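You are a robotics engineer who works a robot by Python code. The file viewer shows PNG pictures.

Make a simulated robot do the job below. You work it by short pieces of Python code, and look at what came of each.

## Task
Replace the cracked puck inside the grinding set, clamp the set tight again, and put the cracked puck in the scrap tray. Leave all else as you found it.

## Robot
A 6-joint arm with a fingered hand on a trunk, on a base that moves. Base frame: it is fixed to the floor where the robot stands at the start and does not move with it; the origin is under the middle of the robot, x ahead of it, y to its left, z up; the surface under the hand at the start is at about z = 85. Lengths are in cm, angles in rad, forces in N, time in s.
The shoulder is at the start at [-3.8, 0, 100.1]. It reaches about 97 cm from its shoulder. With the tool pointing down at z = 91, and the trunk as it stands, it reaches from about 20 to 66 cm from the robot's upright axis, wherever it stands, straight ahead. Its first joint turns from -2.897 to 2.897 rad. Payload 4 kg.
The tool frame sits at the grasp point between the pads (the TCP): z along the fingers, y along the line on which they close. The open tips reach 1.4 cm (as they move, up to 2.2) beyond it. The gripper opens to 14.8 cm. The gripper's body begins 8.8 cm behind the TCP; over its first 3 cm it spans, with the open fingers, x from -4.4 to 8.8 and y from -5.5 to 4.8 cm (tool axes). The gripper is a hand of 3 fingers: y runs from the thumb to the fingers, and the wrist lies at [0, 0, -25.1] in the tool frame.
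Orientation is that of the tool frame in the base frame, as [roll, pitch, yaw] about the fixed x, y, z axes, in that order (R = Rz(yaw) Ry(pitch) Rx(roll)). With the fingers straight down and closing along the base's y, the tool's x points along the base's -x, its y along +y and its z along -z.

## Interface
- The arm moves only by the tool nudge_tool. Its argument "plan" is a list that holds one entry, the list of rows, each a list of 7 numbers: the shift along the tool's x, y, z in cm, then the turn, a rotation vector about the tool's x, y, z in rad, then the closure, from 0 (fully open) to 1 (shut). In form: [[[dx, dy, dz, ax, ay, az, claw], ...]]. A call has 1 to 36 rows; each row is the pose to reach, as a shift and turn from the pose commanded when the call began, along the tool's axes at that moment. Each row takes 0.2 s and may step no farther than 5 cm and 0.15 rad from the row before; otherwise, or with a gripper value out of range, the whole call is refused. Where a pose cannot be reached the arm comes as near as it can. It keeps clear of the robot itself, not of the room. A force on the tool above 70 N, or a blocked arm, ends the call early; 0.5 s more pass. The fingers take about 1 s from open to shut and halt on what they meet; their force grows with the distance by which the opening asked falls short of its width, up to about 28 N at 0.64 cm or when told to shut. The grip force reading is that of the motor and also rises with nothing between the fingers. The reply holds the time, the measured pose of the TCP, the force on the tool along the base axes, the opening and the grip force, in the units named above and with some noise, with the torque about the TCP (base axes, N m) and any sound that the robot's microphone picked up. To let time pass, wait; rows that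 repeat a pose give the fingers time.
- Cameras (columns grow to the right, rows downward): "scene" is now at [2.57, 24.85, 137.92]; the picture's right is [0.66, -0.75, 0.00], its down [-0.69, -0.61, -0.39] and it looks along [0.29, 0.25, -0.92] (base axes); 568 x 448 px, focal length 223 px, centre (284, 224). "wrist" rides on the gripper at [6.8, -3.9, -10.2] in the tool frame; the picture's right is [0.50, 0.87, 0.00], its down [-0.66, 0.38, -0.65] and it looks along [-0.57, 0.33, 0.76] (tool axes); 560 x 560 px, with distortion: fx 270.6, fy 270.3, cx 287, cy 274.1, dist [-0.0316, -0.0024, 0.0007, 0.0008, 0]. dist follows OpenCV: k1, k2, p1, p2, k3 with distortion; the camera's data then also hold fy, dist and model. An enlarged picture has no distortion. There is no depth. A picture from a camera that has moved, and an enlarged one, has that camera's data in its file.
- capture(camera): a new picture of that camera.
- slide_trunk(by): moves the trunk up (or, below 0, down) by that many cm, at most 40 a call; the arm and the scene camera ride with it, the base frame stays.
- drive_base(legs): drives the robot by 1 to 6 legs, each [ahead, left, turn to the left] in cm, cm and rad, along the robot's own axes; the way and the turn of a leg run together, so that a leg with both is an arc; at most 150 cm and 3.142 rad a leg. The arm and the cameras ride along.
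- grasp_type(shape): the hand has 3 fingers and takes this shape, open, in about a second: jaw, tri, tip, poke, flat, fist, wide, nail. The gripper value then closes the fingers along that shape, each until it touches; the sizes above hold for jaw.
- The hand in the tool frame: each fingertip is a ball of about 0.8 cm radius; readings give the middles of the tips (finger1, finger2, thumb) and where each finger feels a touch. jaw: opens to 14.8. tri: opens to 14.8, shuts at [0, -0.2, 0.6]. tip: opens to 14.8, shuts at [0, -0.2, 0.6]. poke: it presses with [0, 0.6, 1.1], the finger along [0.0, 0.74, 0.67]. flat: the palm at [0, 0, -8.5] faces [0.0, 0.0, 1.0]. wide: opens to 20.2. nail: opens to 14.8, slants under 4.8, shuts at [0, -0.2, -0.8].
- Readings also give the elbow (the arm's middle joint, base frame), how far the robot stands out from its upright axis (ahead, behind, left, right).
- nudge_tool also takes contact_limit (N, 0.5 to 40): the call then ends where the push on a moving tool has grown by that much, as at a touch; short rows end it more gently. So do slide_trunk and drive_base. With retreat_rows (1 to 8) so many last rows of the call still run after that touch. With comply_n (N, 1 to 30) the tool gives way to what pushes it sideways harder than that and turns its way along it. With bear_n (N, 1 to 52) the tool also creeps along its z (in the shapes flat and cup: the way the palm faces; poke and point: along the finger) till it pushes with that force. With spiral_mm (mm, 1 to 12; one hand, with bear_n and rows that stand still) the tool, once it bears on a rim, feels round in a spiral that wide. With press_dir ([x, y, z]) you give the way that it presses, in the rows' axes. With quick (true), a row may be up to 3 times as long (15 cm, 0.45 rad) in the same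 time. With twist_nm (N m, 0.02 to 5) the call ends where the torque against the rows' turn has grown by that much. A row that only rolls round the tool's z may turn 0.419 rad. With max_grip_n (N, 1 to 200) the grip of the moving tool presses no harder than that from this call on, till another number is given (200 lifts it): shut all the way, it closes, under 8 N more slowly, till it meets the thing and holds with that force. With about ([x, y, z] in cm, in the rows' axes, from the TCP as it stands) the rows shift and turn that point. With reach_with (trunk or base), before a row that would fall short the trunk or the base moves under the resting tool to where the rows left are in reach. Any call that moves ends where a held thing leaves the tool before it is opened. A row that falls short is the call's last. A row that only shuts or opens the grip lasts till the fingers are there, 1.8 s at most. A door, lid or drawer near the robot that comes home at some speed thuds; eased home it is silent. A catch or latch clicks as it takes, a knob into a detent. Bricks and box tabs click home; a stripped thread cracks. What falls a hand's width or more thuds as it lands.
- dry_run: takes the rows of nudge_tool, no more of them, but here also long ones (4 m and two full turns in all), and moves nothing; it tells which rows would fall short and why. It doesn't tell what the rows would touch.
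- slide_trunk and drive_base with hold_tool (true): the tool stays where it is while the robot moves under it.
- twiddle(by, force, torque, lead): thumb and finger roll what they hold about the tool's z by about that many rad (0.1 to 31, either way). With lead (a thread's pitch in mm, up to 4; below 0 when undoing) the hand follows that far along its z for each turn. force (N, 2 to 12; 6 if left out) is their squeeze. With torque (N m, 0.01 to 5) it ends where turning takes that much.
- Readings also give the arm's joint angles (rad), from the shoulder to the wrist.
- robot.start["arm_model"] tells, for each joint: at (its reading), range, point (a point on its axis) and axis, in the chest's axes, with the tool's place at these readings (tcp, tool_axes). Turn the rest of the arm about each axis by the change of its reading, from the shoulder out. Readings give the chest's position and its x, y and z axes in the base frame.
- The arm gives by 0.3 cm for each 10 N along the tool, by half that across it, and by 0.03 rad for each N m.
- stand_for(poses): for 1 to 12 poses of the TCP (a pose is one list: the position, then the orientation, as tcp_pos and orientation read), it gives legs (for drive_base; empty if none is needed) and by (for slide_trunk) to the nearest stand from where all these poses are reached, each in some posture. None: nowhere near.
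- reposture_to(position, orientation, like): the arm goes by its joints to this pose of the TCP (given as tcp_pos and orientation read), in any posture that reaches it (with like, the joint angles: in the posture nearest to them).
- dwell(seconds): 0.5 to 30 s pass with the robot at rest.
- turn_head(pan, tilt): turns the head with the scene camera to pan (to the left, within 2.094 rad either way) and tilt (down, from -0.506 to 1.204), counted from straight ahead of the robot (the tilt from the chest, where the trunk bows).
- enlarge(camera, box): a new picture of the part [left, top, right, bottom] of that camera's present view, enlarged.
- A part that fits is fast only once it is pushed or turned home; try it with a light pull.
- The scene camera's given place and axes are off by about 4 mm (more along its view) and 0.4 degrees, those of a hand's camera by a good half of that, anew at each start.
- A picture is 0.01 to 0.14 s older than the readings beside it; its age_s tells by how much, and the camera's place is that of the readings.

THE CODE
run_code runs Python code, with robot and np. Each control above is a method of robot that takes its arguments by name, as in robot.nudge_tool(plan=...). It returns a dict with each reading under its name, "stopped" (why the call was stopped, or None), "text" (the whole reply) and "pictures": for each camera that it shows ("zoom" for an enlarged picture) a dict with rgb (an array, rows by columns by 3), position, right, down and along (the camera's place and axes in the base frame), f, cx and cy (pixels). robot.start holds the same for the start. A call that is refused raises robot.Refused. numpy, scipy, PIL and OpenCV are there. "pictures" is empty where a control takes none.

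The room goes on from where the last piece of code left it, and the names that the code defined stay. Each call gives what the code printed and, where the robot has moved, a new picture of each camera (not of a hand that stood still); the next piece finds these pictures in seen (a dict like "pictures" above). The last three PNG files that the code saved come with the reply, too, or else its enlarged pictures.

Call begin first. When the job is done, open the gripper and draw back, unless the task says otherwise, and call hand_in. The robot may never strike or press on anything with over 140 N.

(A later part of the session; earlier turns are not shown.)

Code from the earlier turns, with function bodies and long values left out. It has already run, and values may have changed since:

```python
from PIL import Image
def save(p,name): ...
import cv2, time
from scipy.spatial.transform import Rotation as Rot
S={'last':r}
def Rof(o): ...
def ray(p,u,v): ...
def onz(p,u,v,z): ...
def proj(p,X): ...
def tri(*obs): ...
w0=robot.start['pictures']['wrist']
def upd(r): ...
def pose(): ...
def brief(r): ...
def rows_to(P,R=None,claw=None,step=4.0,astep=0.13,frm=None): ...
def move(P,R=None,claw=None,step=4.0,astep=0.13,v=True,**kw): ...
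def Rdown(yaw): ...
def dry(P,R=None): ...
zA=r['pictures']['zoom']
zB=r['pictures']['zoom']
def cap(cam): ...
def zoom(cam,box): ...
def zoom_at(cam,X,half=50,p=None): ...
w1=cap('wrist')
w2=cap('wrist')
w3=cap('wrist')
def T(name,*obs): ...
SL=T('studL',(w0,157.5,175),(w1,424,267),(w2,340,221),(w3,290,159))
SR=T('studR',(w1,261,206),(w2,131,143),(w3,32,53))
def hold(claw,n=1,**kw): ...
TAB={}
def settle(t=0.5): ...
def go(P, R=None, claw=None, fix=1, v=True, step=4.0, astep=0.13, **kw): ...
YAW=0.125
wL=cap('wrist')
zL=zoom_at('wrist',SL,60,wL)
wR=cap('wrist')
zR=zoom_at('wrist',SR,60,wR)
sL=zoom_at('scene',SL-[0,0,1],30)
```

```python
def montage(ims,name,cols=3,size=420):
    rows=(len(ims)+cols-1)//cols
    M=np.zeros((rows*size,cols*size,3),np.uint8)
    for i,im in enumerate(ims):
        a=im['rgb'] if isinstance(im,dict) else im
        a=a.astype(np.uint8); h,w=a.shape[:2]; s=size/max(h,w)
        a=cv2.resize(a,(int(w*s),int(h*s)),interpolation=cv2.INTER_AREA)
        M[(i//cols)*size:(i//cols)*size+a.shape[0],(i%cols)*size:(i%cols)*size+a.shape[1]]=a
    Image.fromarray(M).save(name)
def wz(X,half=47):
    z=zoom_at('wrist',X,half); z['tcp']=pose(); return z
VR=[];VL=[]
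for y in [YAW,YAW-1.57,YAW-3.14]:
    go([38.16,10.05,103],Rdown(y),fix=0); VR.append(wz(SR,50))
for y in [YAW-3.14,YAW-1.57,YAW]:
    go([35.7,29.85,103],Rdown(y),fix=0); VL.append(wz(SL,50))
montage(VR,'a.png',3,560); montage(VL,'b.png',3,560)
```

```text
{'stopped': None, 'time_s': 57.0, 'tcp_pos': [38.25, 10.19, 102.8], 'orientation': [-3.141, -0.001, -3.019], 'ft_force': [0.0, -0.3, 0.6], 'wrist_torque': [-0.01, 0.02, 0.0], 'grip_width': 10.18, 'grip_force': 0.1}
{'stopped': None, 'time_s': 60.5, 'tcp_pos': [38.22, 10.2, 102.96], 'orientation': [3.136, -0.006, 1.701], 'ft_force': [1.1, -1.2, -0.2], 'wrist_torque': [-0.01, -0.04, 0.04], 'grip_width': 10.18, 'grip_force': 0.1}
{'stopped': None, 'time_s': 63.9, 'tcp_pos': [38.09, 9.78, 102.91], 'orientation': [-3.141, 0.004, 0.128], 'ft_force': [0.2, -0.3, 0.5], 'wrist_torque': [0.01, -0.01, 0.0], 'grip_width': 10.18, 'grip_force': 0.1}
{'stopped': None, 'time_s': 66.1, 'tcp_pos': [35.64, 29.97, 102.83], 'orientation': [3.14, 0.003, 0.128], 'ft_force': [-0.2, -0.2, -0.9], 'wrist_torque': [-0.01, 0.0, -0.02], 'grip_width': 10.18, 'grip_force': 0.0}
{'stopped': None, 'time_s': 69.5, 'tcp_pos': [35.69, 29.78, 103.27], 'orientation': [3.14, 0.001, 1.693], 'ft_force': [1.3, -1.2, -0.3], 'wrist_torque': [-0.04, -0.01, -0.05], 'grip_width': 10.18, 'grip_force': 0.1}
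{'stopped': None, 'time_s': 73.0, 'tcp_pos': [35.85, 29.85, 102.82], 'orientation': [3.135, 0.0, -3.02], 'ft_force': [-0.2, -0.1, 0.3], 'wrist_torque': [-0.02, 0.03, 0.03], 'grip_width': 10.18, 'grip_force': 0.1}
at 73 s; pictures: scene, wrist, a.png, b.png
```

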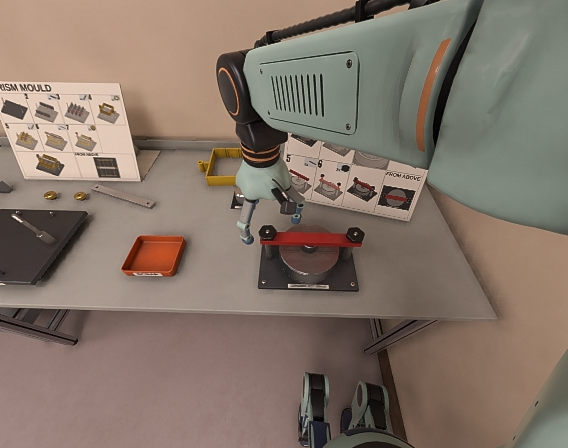

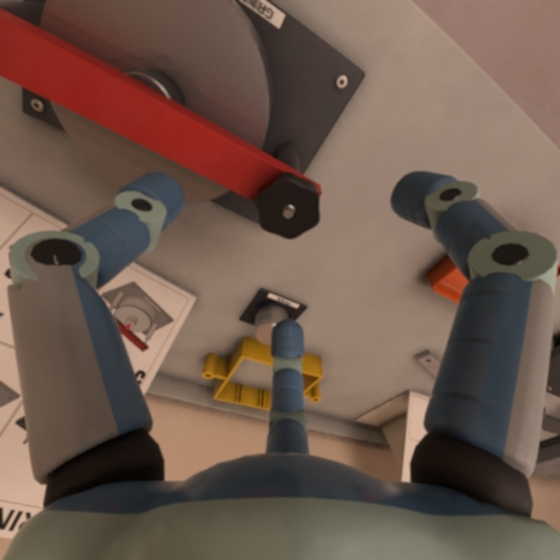

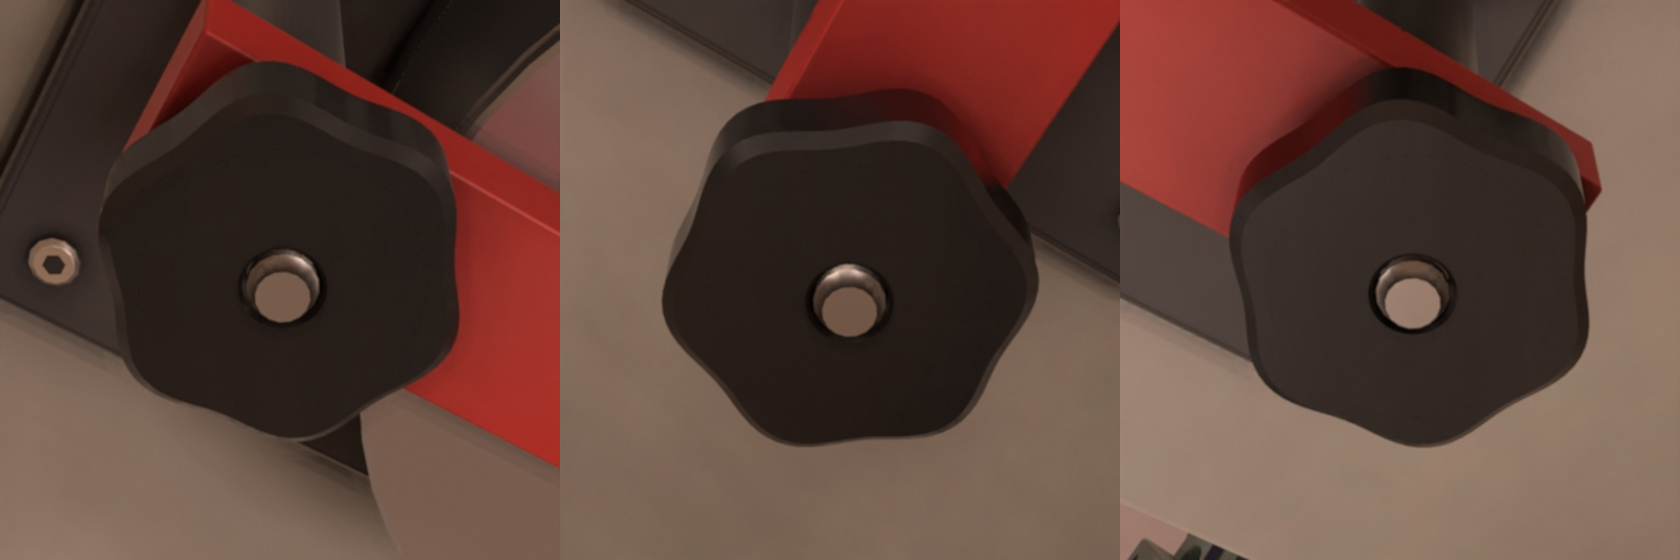

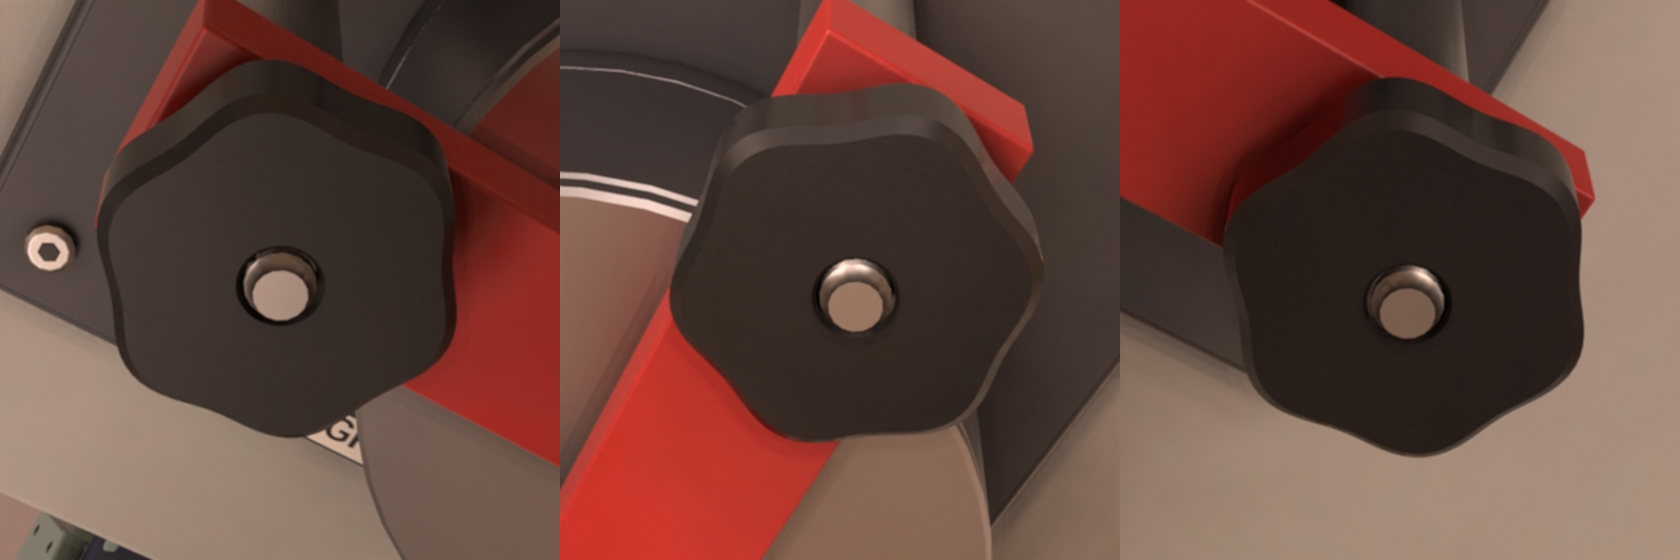

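```python
SR=T('SR',(VR[0],282.5,297),(VR[1],289.5,311.5),(VR[2],292.5,303),(zR,282,306))
SL=T('SL',(VL[0],280,295),(VL[1],295,306),(VL[2],287,313),(zL,282,304))
T('holeR',(VR[0],282,287),(VR[1],289.5,301),(VR[2],292.5,293))
T('holeL',(VL[0],280,285),(VL[1],295,296),(VL[2],288,302))
# bar top corners at the left end
T('barL far',(VL[0],205,25),(VL[1],470,153))
T('barL near',(VL[1],268,30),(VL[2],455,177))
T('barL near bottom',(VL[2],474,205),(sL,212,308))
T('barL near top',(VL[2],455,177),(sL,209,285))
for z in VR+VL: print(z['tcp'][0], z['position'], z['f'])
zk=98.0
for v,pts,c in [(VR[0],[(268,97),(438,185),(458,325),(295,440),(128,375),(99,220)],SR),(VL[2],[(277,113),(445,193),(463,345),(298,456),(133,390),(105,245)],SL)]:
    for q in pts:
        X=onz(v,*q,zk)-c; print(X,np.hypot(*X[:2]),np.degrees(np.arctan2(X[1],X[0])))
```

```text
SR [38.2   10.03  98.726] [0.093 0.059 0.041 0.043]
SL [35.751 29.881 98.619] [0.024 0.06  0.043 0.062]
holeR [38.2   10.011 98.466] [0.083 0.063 0.023]
holeL [35.748 29.908 98.44 ] [0.006 0.049 0.048]
barL far [36.912 31.796 96.559] [0.02 0.02]
barL near [34.302 31.322 95.927] [0.058 0.058]
barL near bottom [35.064 32.653 93.165] [0.155 0.155]
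barL near top [34.756 32.163 94.559] [0.341 0.341]
[ 38.25  10.19 102.8 ] [ 31.98   5.31 113.14] 1500.5
[ 38.22  10.2  102.96] [ 33.51  16.15 113.18] 1499.1
[ 38.09   9.78 102.91] [ 44.38  14.66 113.1 ] 1497.8
[ 35.64  29.97 102.83] [ 42.    34.78 112.94] 1500.5
[ 35.69  29.78 103.27] [ 31.13  36.05 113.38] 1497.8
[ 35.85  29.85 102.82] [ 29.57  25.13 113.1 ] 1499.1
[-1.505 -1.244 -0.726] 1.9522313363315729 -140.41943396403443
[-1.831  0.761 -0.726] 1.983147079734116 157.44594896660558
[-0.706  2.037 -0.726] 2.1552493990391164 109.10796424059842
[ 1.633  1.499 -0.726] 2.216965094583297 42.54474344829468
[ 2.082 -0.596 -0.726] 2.1659848116681917 -15.973239556922632
[ 0.66  -1.899 -0.726] 2.010897956480261 -70.83816502230238
[-1.493 -1.202 -0.619] 1.917038102161004 -141.17475336262666
[-1.877  0.728 -0.619] 2.0130197467337734 158.7961914617538
[-0.635  2.083 -0.619] 2.1772912733704928 106.9534699204935
[ 1.68   1.497 -0.619] 2.250072294512151 41.714250983164796
[ 2.104 -0.587 -0.619] 2.184519844038007 -15.588669826279078
[ 0.775 -1.822 -0.619] 1.9797947331407633 -66.94459067944729
at 73 s; pictures: none, as the robot has not moved
```

```python
# from here on keep track of the commanded pose
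def sync():
    S['cmd']=pose()
def compose(c,row):
    p,R=c; return p+R@np.array(row[:3]), R@Rot.from_rotvec(row[3:6]).as_matrix()
def nudge(rows,**kw):
    c=S['cmd']
    r=upd(robot.nudge_tool(plan=[rows],**kw))
    S['claw']=rows[-1][6]
    if r['stopped'] or any(k in kw for k in ('bear_n','comply_n','spiral_mm')): sync()
    else: S['cmd']=compose(c,rows[-1])
    return r
def move(P,R=None,claw=None,step=4.0,astep=0.13,v=True,**kw):
    if R is None: R=S['cmd'][1]
    if claw is not None: S['claw']=claw
    while True:
        rows=rows_to(P,R,S['claw'],step,astep,frm=S['cmd'])
        r=nudge(rows[:36],**kw)
        if len(rows)<=36 or r['stopped']: break
    if v: brief(r)
    return r
def meanpose(n=2):
    ps=[];Rs=[]
    for i in range(n):
        settle(); p,R=pose(); ps.append(p); Rs.append(R)
    return np.mean(ps,0),Rot.from_matrix(Rs).mean().as_matrix()
def go(P,R=None,claw=None,fix=0,v=True,step=4.0,astep=0.13,**kw):
    if R is None: R=S['cmd'][1]
    r=move(P,R,claw,step,astep,v=False,**kw)
    if r['stopped']: brief(r); return r
    r=settle()
    for i in range(fix):
        S['cmd']=meanpose(1)
        r=move(P,R,None,step,astep,v=False); r=settle()
    if v: brief(r)
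    return r
S['cmd']=meanpose(3)
go([35,43,106],Rdown(YAW))
Rs=Rot.from_euler('x',-0.55).as_matrix()@Rdown(-2.0)
print(Rs[:,2]); dry([34,43,99],Rs)
go([34,43,106],Rs)
go([34,43,99],Rs,contact_limit=5)
z=wz(SL-[0,0,3],90); save(z,'a.png'); sideL=z
z=wz(SL-[0,0,1.5],47); save(z,'b.png'); sideL2=z
```

```text
{'stopped': None, 'time_s': 76.2, 'tcp_pos': [35.02, 43.13, 105.92], 'orientation': [-3.131, -0.001, -3.01], 'ft_force': [0.0, 0.0, 1.2], 'wrist_torque': [0.02, -0.03, -0.01], 'grip_width': 10.18, 'grip_force': 0.0}
[ 0.    -0.523 -0.853]
every row is in reach
fingertips at the last pose, as now bent (base frame): [[38.8, 45.6, 96.8], [34.4, 37.6, 101.7], [28.5, 44.8, 97.3]]
{'stopped': None, 'time_s': 80.0, 'tcp_pos': [33.92, 43.0, 105.81], 'orientation': [3.012, 0.474, 1.497], 'ft_force': [0.1, -0.3, 0.1], 'wrist_torque': [-0.01, 0.0, -0.01], 'grip_width': 10.18, 'grip_force': 0.1}
{'stopped': None, 'time_s': 83.7, 'tcp_pos': [33.39, 43.23, 99.14], 'orientation': [3.015, 0.475, 1.499], 'ft_force': [0.3, -0.2, 1.1], 'wrist_torque': [0.0, 0.02, 0.0], 'grip_width': 10.18, 'grip_force': 0.1}
at 84 s; pictures: scene, wrist, a.png, b.png
```

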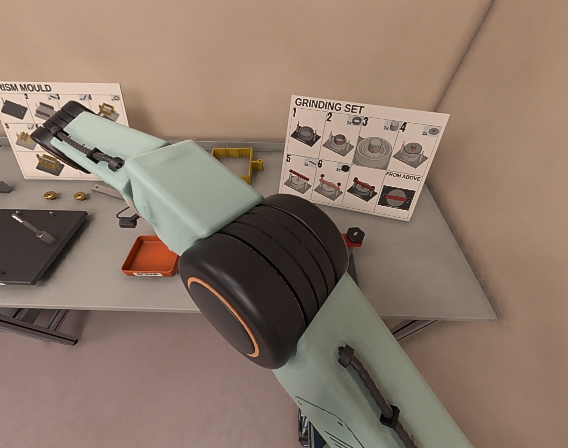

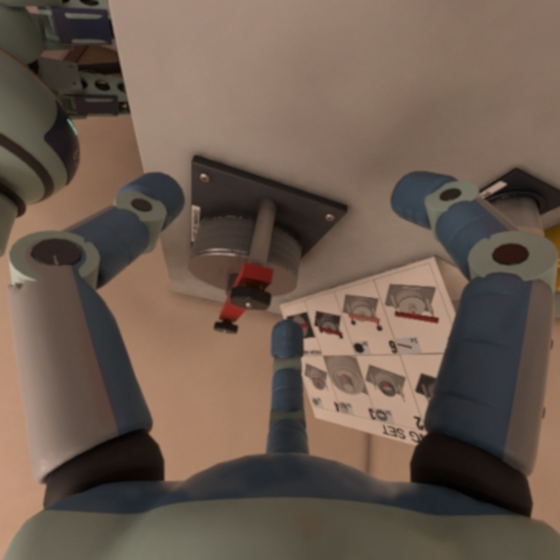

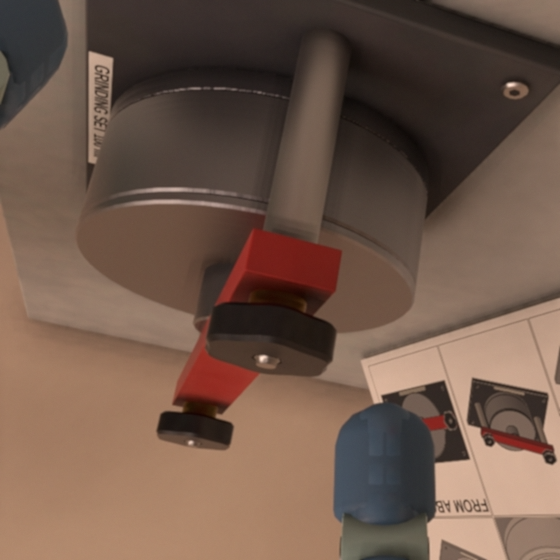

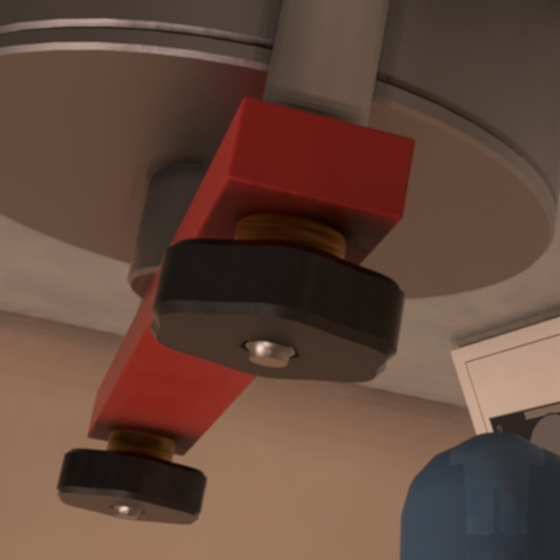

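```python
print(S['last']['text'])
def onplane(p,u,v,P0,n):
    o,d=ray(p,u,v); n=np.array(n,float); return o+d*((np.array(P0)-o)@n)/(d@n)
ey=(SL-SR)*[1,1,0]; ey/=np.linalg.norm(ey); ex=np.array([ey[1],-ey[0],0]); C=(SL+SR)/2; print(ex,ey,C,np.arctan2(ex[1],ex[0]))
def loc(X): d=X-C; return np.array([d@ex,d@ey,X[2]])
def OP(name,p,u,v,yl): print(name,loc(onplane(p,u,v,C+ey*yl,ey)))
OP('studtop',sideL2,268,358,10)
OP('studR top',sideL2,126,514,-10)
OP('knob top edge',sideL2,262,316,11.8)
OP('knob bottom edge',sideL2,262,240,11.9)
OP('hub bottom',sideL2,292,215,10.9)
for yl in (11.4,11.6,11.8):
    OP('bar top a',sideL2,229,180,yl);OP('bar top b',sideL2,402,218,yl);OP('bar bot a',sideL2,246,98,yl);OP('bar bot b',sideL2,414,140,yl)
print(loc(T('bar corner near top',(VL[1],268,30),(VL[2],455,177),(sideL2,229,180))))
print(loc(T('bar corner far top',(VL[0],205,25),(VL[1],470,153),(sideL2,402,218))))
OP('lid top edge',sideL2,200,58,7);OP('lid bottom edge',sideL2,200,34,7)
OP('lid knob base',sideL2,190,163,1.5)
OP('post base',sideL,325,30,11)
OP('bowl base',sideL,230,68,7)
go([34,43,107],Rs)
go([35,40,106],Rdown(YAW-1.0))
```

```text
time_s: 83.7
tcp_pos: [33.39, 43.23, 99.14]
orientation: [3.015, 0.475, 1.499]
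ft_force: [0.3, -0.2, 1.1]
mean force: [0.11, -0.06, -0.1]
wrist_torque: [0.0, 0.02, 0.0]
grip_width: 10.18
grip_force: 0.1
shape: tip
fingertips: [[5.05, 2.99, 0.6], [-5.23, 3.05, 0.58], [-0.08, -5.9, 0.63]]
joint angles: [-1.07, 0.728, 0.0, 0.89, -0.487, 1.808, 1.112]
elbow: [14.36, 24.24, 122.33]
trunk travel left (down, up): [-15.0, 16.7]
robot x, y, heading: [0.23, 0.24, -0.001]
stands out: [38.4, 31.6, 61.2, 26.0]
chest position: [-6.78, -0.02, 100.7]
chest axes: [[0.9806, 0.0, -0.196], [0.0, 1.0, 0.0], [0.196, 0.0, 0.9806]]
head pan, tilt: [0.15, 0.902]
[0.992 0.122 0.   ] [-0.122  0.992 -0.   ] [36.976 19.956 98.672] 0.12274360992324192
studtop [-0.03  10.    98.342]
studR top [  0.002 -10.     98.307]
knob top edge [-0.506 11.8   98.194]
knob bottom edge [-0.735 11.9   97.076]
hub bottom [-0.212 10.9   96.233]
bar top a [-1.343 11.4   96.087]
bar top b [ 1.439 11.4   96.038]
bar bot a [-1.342 11.4   94.69 ]
bar bot b [ 1.429 11.4   94.688]
bar top a [-1.364 11.6   96.16 ]
bar top b [ 1.394 11.6   96.112]
bar bot a [-1.363 11.6   94.775]
bar bot b [ 1.385 11.6   94.773]
bar top a [-1.385 11.8   96.233]
bar top b [ 1.349 11.8   96.185]
bar bot a [-1.384 11.8   94.859]
bar bot b [ 1.34  11.8   94.858]
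bar corner near top [34.242 31.304 96.126] [0.102 0.067 0.05 ]
[-1.324 11.598 96.126]
bar corner far top [36.908 31.742 96.228] [0.093 0.118 0.073]
[ 1.376 11.706 96.228]
lid top edge [-1.866  7.    92.267]
lid bottom edge [-1.961  7.    91.79 ]
lid knob base [-1.21   1.5   92.309]
post base [-0.306 11.    86.627]
bowl base [-3.013  7.    86.619]
{'stopped': None, 'time_s': 85.3, 'tcp_pos': [33.81, 42.6, 106.99], 'orientation': [3.013, 0.469, 1.5], 'ft_force': [0.2, 0.4, 0.1], 'wrist_torque': [-0.01, 0.01, 0.04], 'grip_width': 10.18, 'grip_force': 0.0}
{'stopped': None, 'time_s': 88.3, 'tcp_pos': [36.05, 40.56, 105.57], 'orientation': [-3.122, -0.109, 2.63], 'ft_force': [0.2, 0.7, 0.2], 'wrist_torque': [0.02, 0.01, -0.02], 'grip_width': 10.23, 'grip_force': 0.0}
at 88 s; pictures: scene, wrist
```

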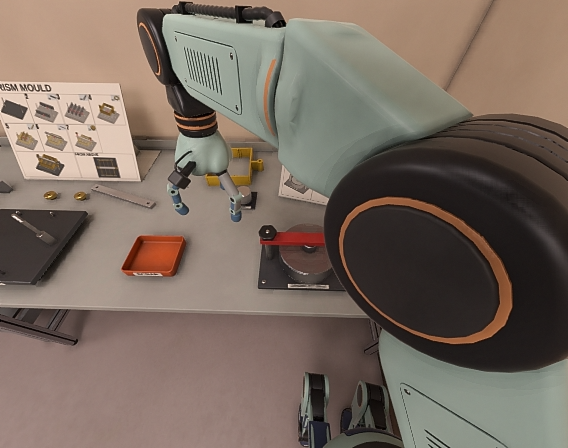

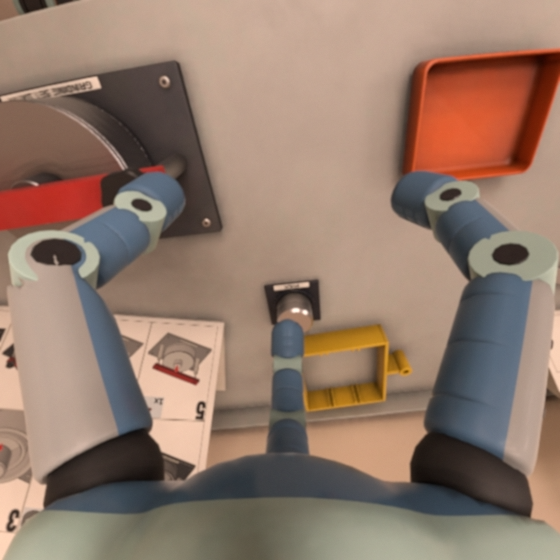

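```python
print(S['last']['text'])
print(Rot.from_matrix(Rs).as_euler('xyz'), Rot.from_matrix(Rdown(YAW-1.0)).as_euler('xyz'))
print(S['cmd'][0],Rot.from_matrix(S['cmd'][1]).as_euler('xyz'))
print(rows_to([35,40,106],Rdown(YAW-1.0),frm=(np.array([34,43,107.]),Rs))[-1])
```

```text
time_s: 88.3
tcp_pos: [36.05, 40.56, 105.57]
orientation: [-3.122, -0.109, 2.63]
ft_force: [0.2, 0.7, 0.2]
mean force: [-0.13, -0.22, -0.13]
wrist_torque: [0.02, 0.01, -0.02]
grip_width: 10.23
grip_force: 0.0
shape: tip
fingertips: [[5.05, 2.99, 0.6], [-5.23, 3.05, 0.58], [-0.08, -5.9, 0.63]]
joint angles: [-0.84, 0.431, 0.0, 1.084, -0.047, 1.538, -0.225]
elbow: [14.87, 14.48, 129.68]
trunk travel left (down, up): [-15.0, 16.7]
robot x, y, heading: [0.23, 0.24, -0.001]
stands out: [44.6, 31.6, 47.9, 26.0]
chest position: [-6.78, -0.02, 100.7]
chest axes: [[0.9806, 0.0, -0.196], [0.0, 1.0, 0.0], [0.196, 0.0, 0.9806]]
head pan, tilt: [0.15, 0.902]
[2.892 0.495 1.078] [3.142 0.    2.267]
[ 35.  40. 106.] [3.142 0.    2.267]
[-1.4341700737950718, 1.7561089388043793, 2.4205862088514833, -0.07701125331828511, 0.5743189199371008, -1.095263698955031, 0.3]
at 88 s; pictures: none, as the robot has not moved
```

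```python
STD=['time_s','tcp_pos','orientation','ft_force','mean force','wrist_torque','grip_width','grip_force','shape','fingertips','joint angles','elbow','trunk travel','robot x, y','stands out','chest position','chest axes','head pan','joints allow']
def notes(r):
    for l in r['text'].split('\n'):
        if not any(l.startswith(k) for k in STD): print('   NOTE:',l)
def upd(r):
    if 'tcp_pos' in r: S['last']=r
    notes(r)
    return r
def perr():
    p,R=pose(); c,Rc=S['cmd']; return p-c, Rot.from_matrix(R@Rc.T).as_rotvec()
def nudge(rows,**kw):
    c=S['cmd']
    r=upd(robot.nudge_tool(plan=[rows],**kw))
    S['claw']=rows[-1][6]
    if r['stopped'] or any(k in kw for k in ('bear_n','comply_n','spiral_mm')): sync()
    else:
        S['cmd']=compose(c,rows[-1]); dp,da=perr()
        if np.linalg.norm(dp)>0.7 or np.linalg.norm(da)>0.05:
            print('   OFF',dp,da); sync()
    return r
def brief(r):
    p,R=np.array(r['tcp_pos']),Rof(r['orientation'])
    yaw=np.arctan2(-R[0,1],R[1,1])
    print(f"t={r['time_s']} p={p} yaw={yaw:.3f} zax={R[:2,2]} F={np.array(r.get('mean force',r['ft_force']))} T={np.array(r['wrist_torque'])} w={r['grip_width']} gf={r['grip_force']} j7={r['joint angles'][6]} stop={r['stopped']}")
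S['cmd']=meanpose(2)
go([SL[0],SL[1],104],Rdown(YAW),fix=1)
print(S['last'].keys())
```

```text
t=92.8 p=[ 35.78  29.69 103.88] yaw=0.124 zax=[-0.002  0.   ] F=[-0.07  0.2   0.26] T=[ 0.01 -0.02  0.  ] w=10.23 gf=0.0 j7=-0.941 stop=None
dict_keys(['stopped', 'text', 'time_s', 'tcp_pos', 'orientation', 'ft_force', 'mean force', 'wrist_torque', 'grip_width', 'grip_force', 'shape', 'fingertips', 'joint angles', 'elbow', 'trunk travel left (down, up)', 'robot x, y, heading', 'stands out', 'chest position', 'chest axes', 'head pan, tilt', 'pictures'])
at 93 s; pictures: scene, wrist
```

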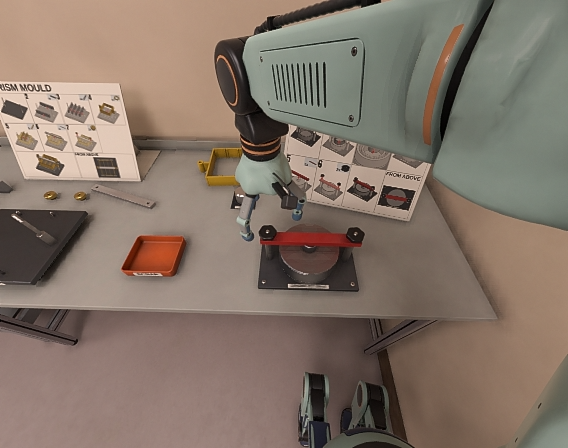

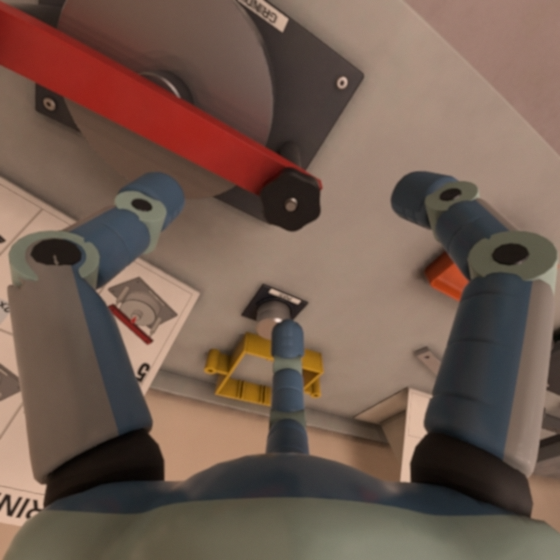

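```python
def W(xl,yl,z): return C*[1,1,0]+ex*xl+ey*yl+np.array([0,0,z])
YAW=0.123
go(W(0,5,100),Rdown(YAW),claw=0.95)
hold(0.95,2)
print(S['last']['fingertips'])
r=move(W(0,5,96.5),step=0.3,contact_limit=2.0); print(r['text'])
r=settle(); brief(r)
go(W(0,5,103))
```

```text
t=94.1 p=[ 36.46  24.75 100.17] yaw=0.124 zax=[-0.002  0.   ] F=[-0.32  0.    0.22] T=[ 0.    0.01 -0.01] w=2.63 gf=0.1 j7=-1.033 stop=None
[[0.71, 0.46, 0.38], [-0.82, 0.36, 0.32], [-0.03, -1.03, 0.48]]
   NOTE: touch: [-, [-0.88, 0.49, 1.45], -]
   NOTE: stopped in row 10: the force on the tool changed by as much as was asked; the commanded pose now lies on the row's line, as far along as the tool got
t=97.5 p=[36.2  24.63 97.56] yaw=0.124 zax=[-0.002  0.   ] F=[-0.4 -0.3  0.4] T=[ 0.03 -0.01 -0.04] w=0.78 gf=0.1 j7=-1.033 stop=stopped in row 10: the force on the tool changed by as much as was asked; the commanded pose now lies on the row's line, as far along as the tool got
time_s: 97.5
tcp_pos: [36.2, 24.63, 97.56]
orientation: [3.141, -0.002, -3.018]
ft_force: [-0.4, -0.3, 0.4]
wrist_torque: [0.03, -0.01, -0.04]
grip_width: 0.78
grip_force: 0.1
shape: tip
fingertips: [[1.03, 0.55, 0.64], [-0.94, 0.58, 0.58], [0.02, -1.15, 0.6]]
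touch: [-, [-0.88, 0.49, 1.45], -]
joint angles: [-0.614, 0.131, 0.0, 1.742, -0.126, 1.112, -1.033]
elbow: [10.32, 4.78, 134.47]
joints allow a turn about the tool's z of: [4.014, -1.92]
trunk travel left (down, up): [-15.0, 16.7]
robot x, y, heading: [0.23, 0.24, -0.001]
stands out: [42.0, 31.6, 33.5, 26.0]
chest position: [-6.79, -0.02, 100.7]
chest axes: [[0.9806, 0.0, -0.196], [0.0, 1.0, 0.0], [0.196, 0.0, 0.9806]]
head pan, tilt: [0.15, 0.902]
stopped in row 10: the force on the tool changed by as much as was asked; the commanded pose now lies on the row's line, as far along as the tool got
   NOTE: touch: [-, [-0.93, 0.52, 1.55], -]
t=98.0 p=[36.2  24.63 97.56] yaw=0.124 zax=[-0.002  0.   ] F=[ 0.22 -0.15  0.47] T=[ 0.02  0.01 -0.01] w=0.78 gf=0.0 j7=-1.033 stop=None
t=99.3 p=[ 36.37  25.09 103.04] yaw=0.124 zax=[-0.002  0.   ] F=[ 0.09  0.03 -0.29] T=[ 0.01  0.02 -0.03] w=0.78 gf=0.0 j7=-1.028 stop=None
at 99 s; pictures: scene, wrist
```

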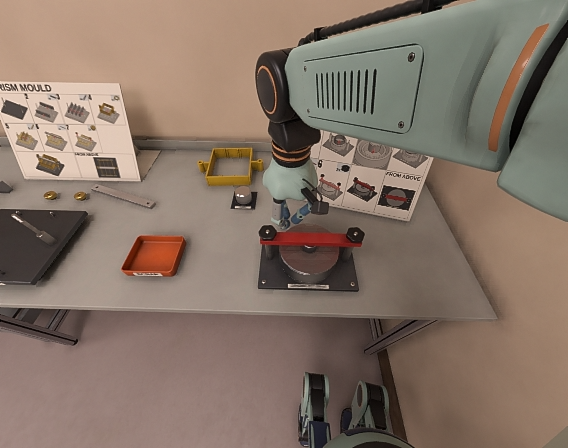

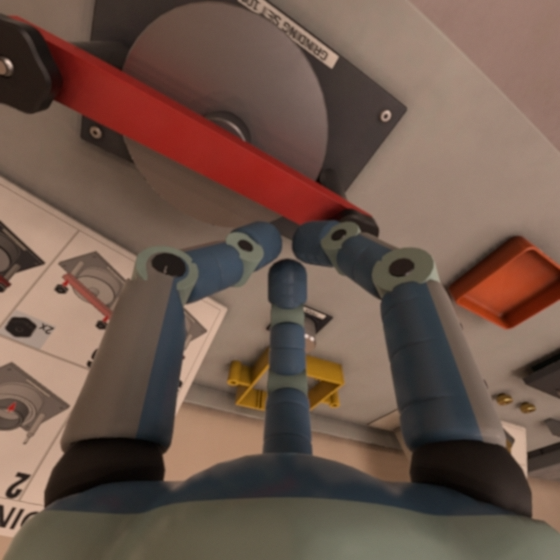

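```python
def fine(P,R=None,n=4,tol=0.05,gain=0.8,v=True,ax=(1,1,1)):
    P=np.array(P,float)
    if R is None: R=S['cmd'][1]
    for i in range(n):
        p,Rm=pose(); e=(P-p)*ax; a=Rot.from_matrix(R@Rm.T).as_rotvec()
        if np.abs(e).max()<=tol and np.linalg.norm(a)<0.006: break
        if np.linalg.norm(a)<0.004: a*=0
        c,Rc=S['cmd']
        move(c+gain*e,Rot.from_rotvec(gain*a).as_matrix()@Rc,v=False)
    if v: brief(S['last'])
def K(s,z): return np.array([s[0],s[1],z])
y0=-0.297-3*1.047
go(K(SL,102),Rdown(-1.6),claw=0.55)
go(K(SL,102),Rdown(y0))
go(K(SL,98.3),step=1.0,contact_limit=4)
fine(K(SL,98.25),Rdown(y0))
z=wz(K(SL,98),70); save(z,'a.png')
```

```text
t=103.0 p=[ 35.87  29.77 101.87] yaw=-1.603 zax=[ 0.    -0.005] F=[-0.3   0.16 -0.27] T=[ 0.   -0.01  0.01] w=6.54 gf=0.0 j7=0.794 stop=None
t=106.8 p=[ 35.88  29.87 101.86] yaw=2.843 zax=[ 0.004 -0.001] F=[0.24 0.27 0.24] T=[0.01 0.02 0.03] w=6.54 gf=0.0 j7=2.632 stop=None
t=109.3 p=[35.98 30.04 98.32] yaw=2.843 zax=[ 0.004 -0.001] F=[-0.11  0.03 -0.11] T=[-0.01 -0.01  0.01] w=6.54 gf=0.0 j7=2.635 stop=None
t=111.6 p=[35.72 29.88 98.39] yaw=2.845 zax=[-0.003 -0.001] F=[0.  0.3 0.5] T=[ 0.03 -0.04 -0.01] w=6.54 gf=0.0 j7=2.635 stop=None
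at 112 s; pictures: scene, wrist, a.png
```

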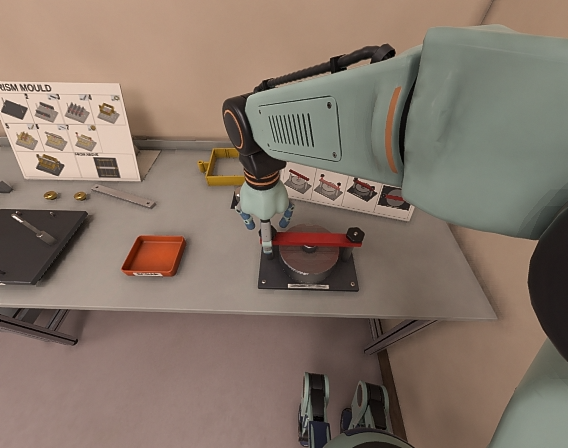

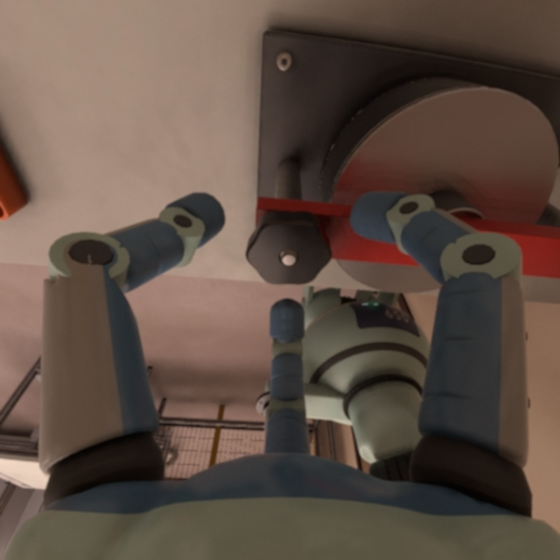

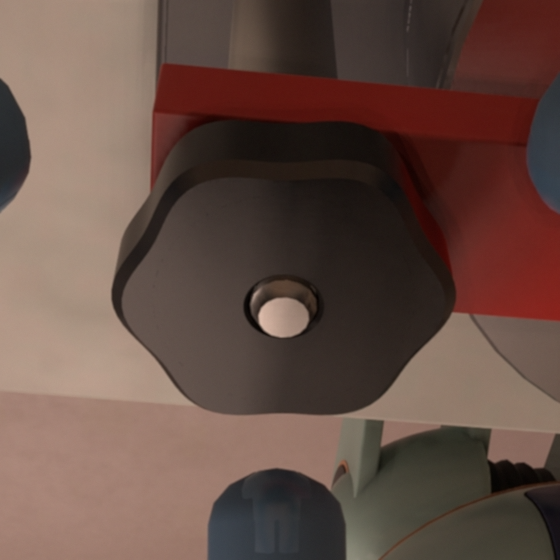

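```python
def grip(c,n=2,v=True,**kw):
    r=nudge([[0,0,0,0,0,0,float(c)]]*n,**kw)
    if v: brief(r); print('   tips',r['fingertips'])
    return r
def turn(a,dz=0,astep=0.1,v=True,**kw):
    # a>0: anticlockwise seen from above; dz>0: up
    n=max(1,int(np.ceil(abs(a)/astep)))
    r=nudge([[0,0,-dz*i/n,0,0,-a*i/n,S['claw']] for i in range(1,n+1)],**kw)
    if v: brief(r)
    return r
grip(0.68); grip(1.0,3,max_grip_n=200)
for i in range(8):
    turn(0.04,astep=0.04)
print(S['last']['fingertips'])
z=wz(K(SL,98),70); save(z,'a.png')
```

```text
t=112.8 p=[35.74 29.88 98.38] yaw=2.845 zax=[-0.003 -0.001] F=[ 0.    0.19 -0.03] T=[ 0.03 -0.02  0.  ] w=4.8 gf=0.1 j7=2.634 stop=None
   tips [[2.68, 1.61, 0.6], [-2.73, 1.66, 0.53], [-0.04, -3.25, 0.53]]
   NOTE: touch: [[1.85, 1.13, 0.41], [-1.61, 0.89, 0.59], [0.07, -2.02, 0.43]]
t=114.5 p=[35.48 29.97 98.27] yaw=2.845 zax=[-0.004 -0.003] F=[-0.9   0.22  0.05] T=[-0.07  0.01 -0.02] w=3.6 gf=27.9 j7=2.637 stop=None
   tips [[2.22, 1.38, 0.52], [-2.11, 1.22, 0.52], [-0.02, -2.39, 0.52]]
   NOTE: touch: [[1.8, 1.08, 0.51], [-1.56, 1.0, 0.5], [0.02, -1.97, 0.53]]
t=115.2 p=[35.48 29.97 98.25] yaw=2.888 zax=[-0.004 -0.004] F=[-1.9  2.9 -0.5] T=[ 0.01 -0.01 -0.07] w=3.63 gf=27.6 j7=2.594 stop=None
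   NOTE: touch: [[1.93, 1.07, 0.47], [-1.58, 1.15, 0.47], [0.1, -1.92, 0.47]]
t=115.7 p=[35.47 29.98 98.25] yaw=2.920 zax=[-0.005 -0.005] F=[-3.5  2.1  0.7] T=[-0.01 -0.03 -0.06] w=3.64 gf=27.9 j7=2.56 stop=None
   NOTE: touch: [[1.92, 1.14, 0.48], [-1.56, 1.08, 0.51], [0.08, -1.85, 0.49]]
t=116.1 p=[35.46 29.99 98.25] yaw=2.963 zax=[-0.006 -0.006] F=[-3.6  1.2 -0.7] T=[-0.04 -0.03 -0.04] w=3.65 gf=28.3 j7=2.52 stop=None
   NOTE: touch: [[1.89, 1.14, 0.53], [-1.62, 1.09, 0.43], [0.09, -2.02, 0.5]]
t=116.6 p=[35.47 29.97 98.25] yaw=3.006 zax=[-0.007 -0.008] F=[-6.2  2.5  0.3] T=[-0.02 -0.01 -0.03] w=3.63 gf=27.8 j7=2.475 stop=None
   NOTE: touch: [[1.83, 1.1, 0.56], [-1.54, 1.11, 0.52], [0.04, -2.03, 0.48]]
t=117.0 p=[35.44 29.95 98.25] yaw=3.042 zax=[-0.003 -0.002] F=[-4.1  2.1  0.4] T=[ 0.01  0.01 -0.02] w=3.63 gf=28.0 j7=2.438 stop=None
   NOTE: touch: [[1.87, 1.13, 0.49], [-1.57, 1.13, 0.49], [0.11, -2.02, 0.48]]
t=117.6 p=[35.43 29.94 98.25] yaw=3.084 zax=[-0.005 -0.003] F=[-5.2  2.2 -0.2] T=[-0.01 -0.03 -0.05] w=3.63 gf=28.1 j7=2.396 stop=None
   NOTE: touch: [[1.98, 1.14, 0.5], [-1.61, 1.08, 0.48], [0.12, -2.02, 0.5]]
t=118.1 p=[35.43 29.94 98.27] yaw=3.118 zax=[-0.009 -0.004] F=[-6.1  2.1  0.2] T=[-0.01  0.02 -0.02] w=3.63 gf=28.3 j7=2.363 stop=None
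   NOTE: touch: [[1.99, 1.02, 0.47], [-1.63, 1.1, 0.49], [0.08, -2.04, 0.52]]
t=118.5 p=[35.43 29.94 98.25] yaw=-3.125 zax=[ 0.002 -0.006] F=[-7.6  1.4 -1.5] T=[ 0.02  0.05 -0.02] w=3.66 gf=27.9 j7=2.325 stop=None
[[2.3, 1.44, 0.51], [-2.04, 1.21, 0.53], [-0.02, -2.39, 0.52]]
at 118 s; pictures: scene, wrist, a.png
```

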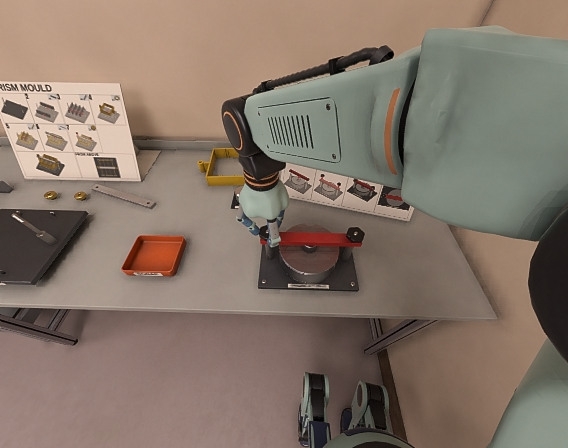

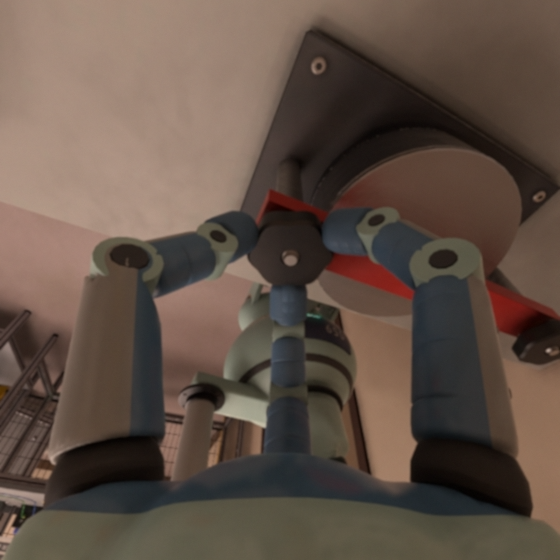

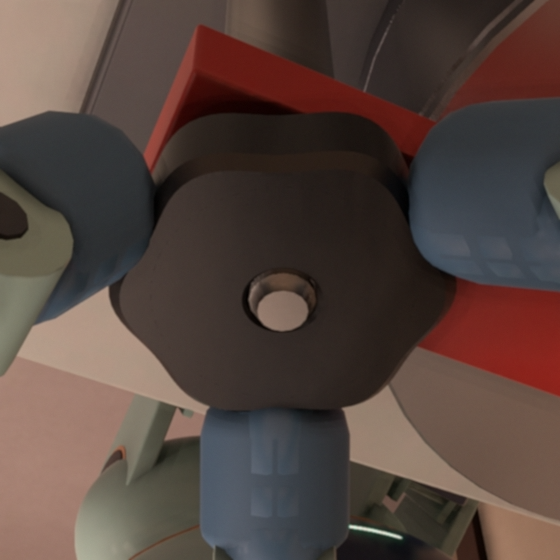

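```python
def notes(r):
    for l in r['text'].split('\n'):
        if not any(l.startswith(k) for k in STD+['touch']): print('   NOTE:',l)
grip(0.6)
fine([35.68,29.86,98.25])
z0=wz(K(SL,98),47)
r=upd(robot.twiddle(by=-6.28,lead=-1.25,force=6)); print(r['text']); sync()
z1=wz(K(SL,98),47); montage([z0,z1],'a.png',2,560)
```

```text
t=120.5 p=[35.47 29.97 98.22] yaw=-3.123 zax=[ 0.002 -0.004] F=[-1.19 -0.08  0.41] T=[-0.03  0.    0.03] w=6.16 gf=0.2 j7=2.327 stop=None
   tips [[3.33, 1.9, 0.45], [-3.35, 1.9, 0.59], [0.02, -3.83, 0.5]]
t=122.6 p=[35.66 29.84 98.06] yaw=-3.115 zax=[-0.007  0.001] F=[ 0.6 -0.8  0. ] T=[0.01 0.   0.02] w=5.96 gf=0.0 j7=2.3 stop=None
   NOTE: fingers rolled: -6.283
   NOTE: strokes: 3
time_s: 147.1
tcp_pos: [35.7, 29.79, 98.4]
orientation: [-3.141, -0.016, -3.114]
ft_force: [-0.3, 0.2, -0.6]
mean force: [0.01, -0.2, -0.18]
wrist_torque: [-0.01, 0.02, 0.0]
grip_width: 4.61
grip_force: 0.1
shape: tip
fingertips: [[2.75, 1.63, 0.56], [-2.69, 1.59, 0.61], [-0.02, -3.25, 0.61]]
joint angles: [-0.714, 0.204, 0.0, 1.627, -0.131, 1.175, -0.841]
elbow: [11.3, 7.12, 133.62]
trunk travel left (down, up): [-15.0, 16.7]
robot x, y, heading: [0.23, 0.24, -0.001]
stands out: [42.2, 31.6, 35.4, 26.0]
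chest position: [-6.7, 0.04, 100.74]
chest axes: [[0.9806, 0.0, -0.196], [0.0, 1.0, 0.0], [0.196, 0.0, 0.9806]]
head pan, tilt: [0.15, 0.902]
fingers rolled: -6.283
strokes: 3
at 147 s; pictures: scene, wrist, a.png
```

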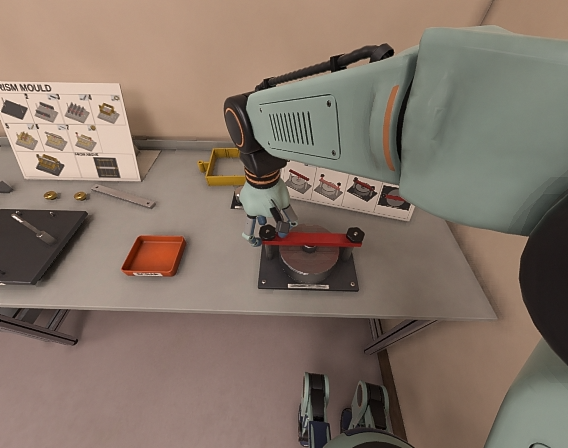

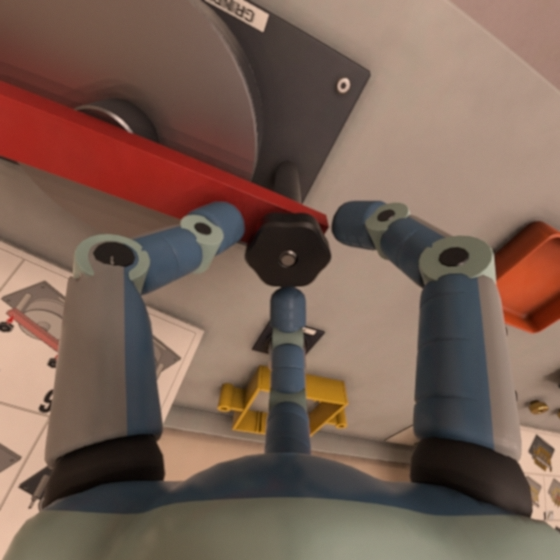

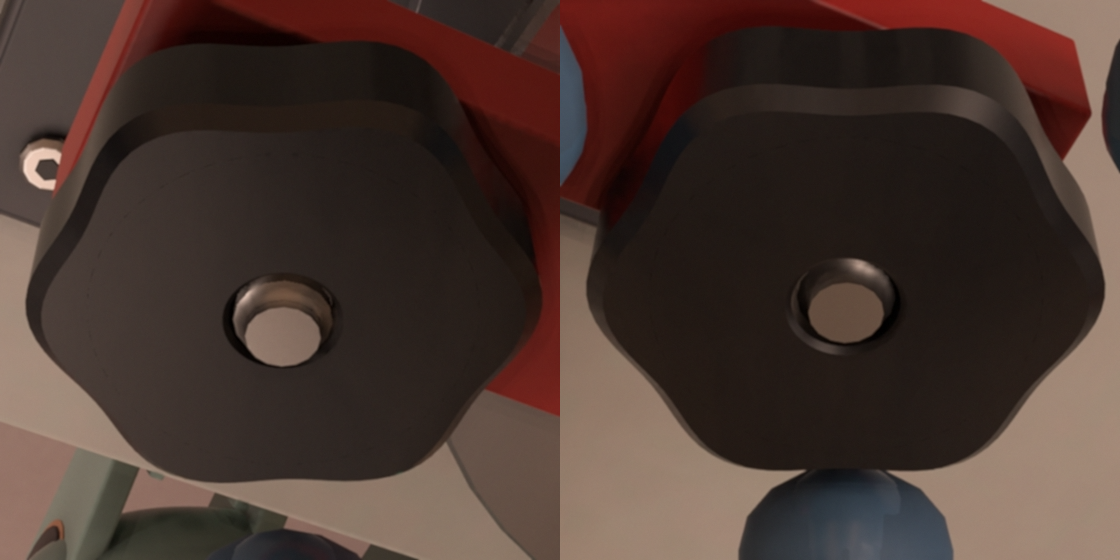

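```python
S['claw']=0.68
r=upd(robot.twiddle(by=-18.85,lead=-1.25,force=6)); brief(r); sync(); print(r['fingertips'])
z1=wz(K(SL,98.3),60); s=zoom_at('scene',K(SL,97.5),25); montage([z1,s],'a.png',2,560)
```

```text
NOTE: fingers rolled: -14.312
   NOTE: strokes: 8
   NOTE: stopped: it has come off its thread and is still held
t=214.0 p=[35.65 29.84 99.2 ] yaw=1.774 zax=[-0.018  0.002] F=[-0.3  0.2  0.6] T=[ 0.01 -0.04 -0.01] w=3.53 gf=6.0 j7=-2.594 stop=it has come off its thread and is still held
[[2.22, 1.35, 0.64], [-2.17, 1.13, 0.65], [-0.01, -2.62, 0.6]]
at 214 s; pictures: scene, wrist, a.png
```

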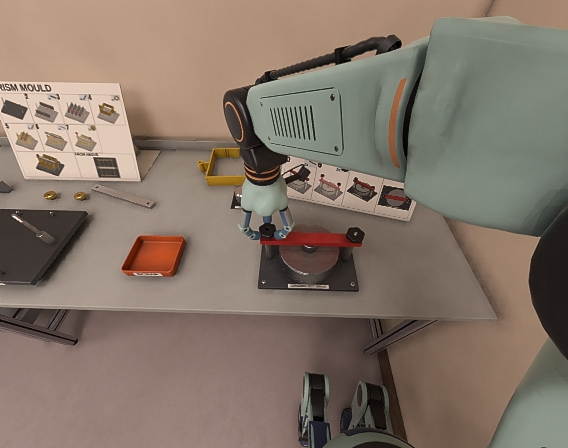

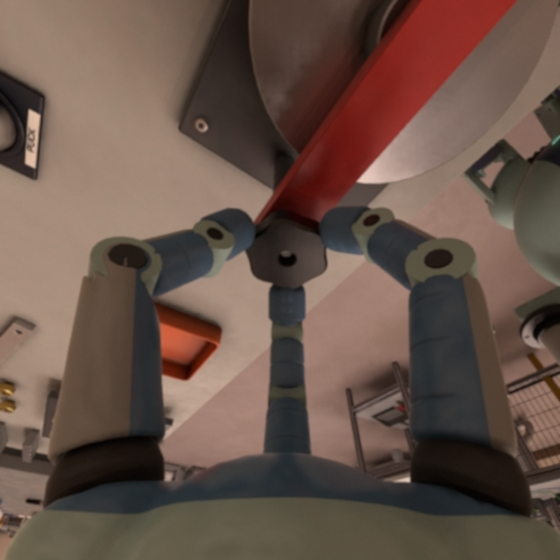

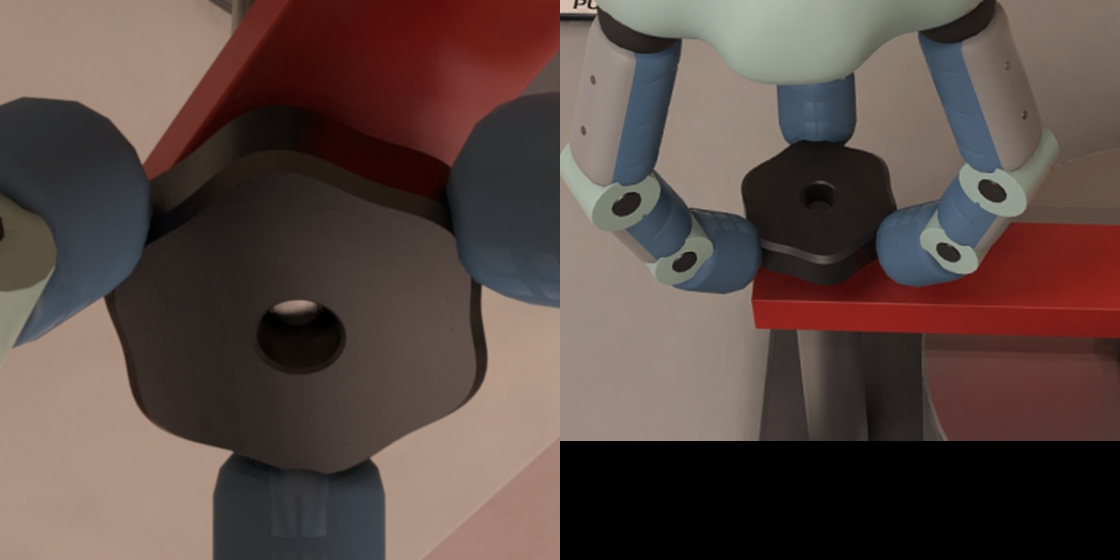

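```python
S['claw']=1.0
grip(1.0,2,max_grip_n=8)
p,R=S['cmd']
r=move(p+[0,0,1.0],step=0.25,contact_limit=4)
if not r['stopped']:
    r=move(p+[0,0,3.5],step=0.4,contact_limit=4)
r=settle(1.0); brief(r); print(r['fingertips'])
z1=wz(pose()[0],60); s=zoom_at('scene',K(SL,98.5),25); montage([z1,s],'a.png',2,560)
```

```text
t=214.5 p=[35.67 29.84 99.19] yaw=1.774 zax=[-0.018  0.002] F=[-0.22  0.18 -0.68] T=[ 0.    0.   -0.01] w=3.53 gf=8.1 j7=-2.594 stop=None
   tips [[2.22, 1.35, 0.64], [-2.17, 1.13, 0.65], [-0.01, -2.62, 0.6]]
t=215.8 p=[ 35.63  29.9  100.01] yaw=1.774 zax=[-0.018  0.002] F=[-0.8  1.1  0. ] T=[ 0.01 -0.03 -0.03] w=3.53 gf=8.3 j7=-2.595 stop=None
t=217.5 p=[ 35.81  29.89 102.77] yaw=1.774 zax=[-0.018  0.002] F=[ 0.7 -0.7  0.1] T=[0.   0.01 0.01] w=3.54 gf=8.2 j7=-2.595 stop=None
t=218.5 p=[ 35.81  29.89 102.74] yaw=1.774 zax=[-0.018  0.002] F=[-0.25 -0.05 -0.49] T=[ 0.01 -0.05 -0.02] w=3.54 gf=8.2 j7=-2.595 stop=None
[[2.16, 1.31, 0.55], [-2.25, 1.21, 0.65], [-0.01, -2.62, 0.6]]
at 219 s; pictures: scene, wrist, a.png
```

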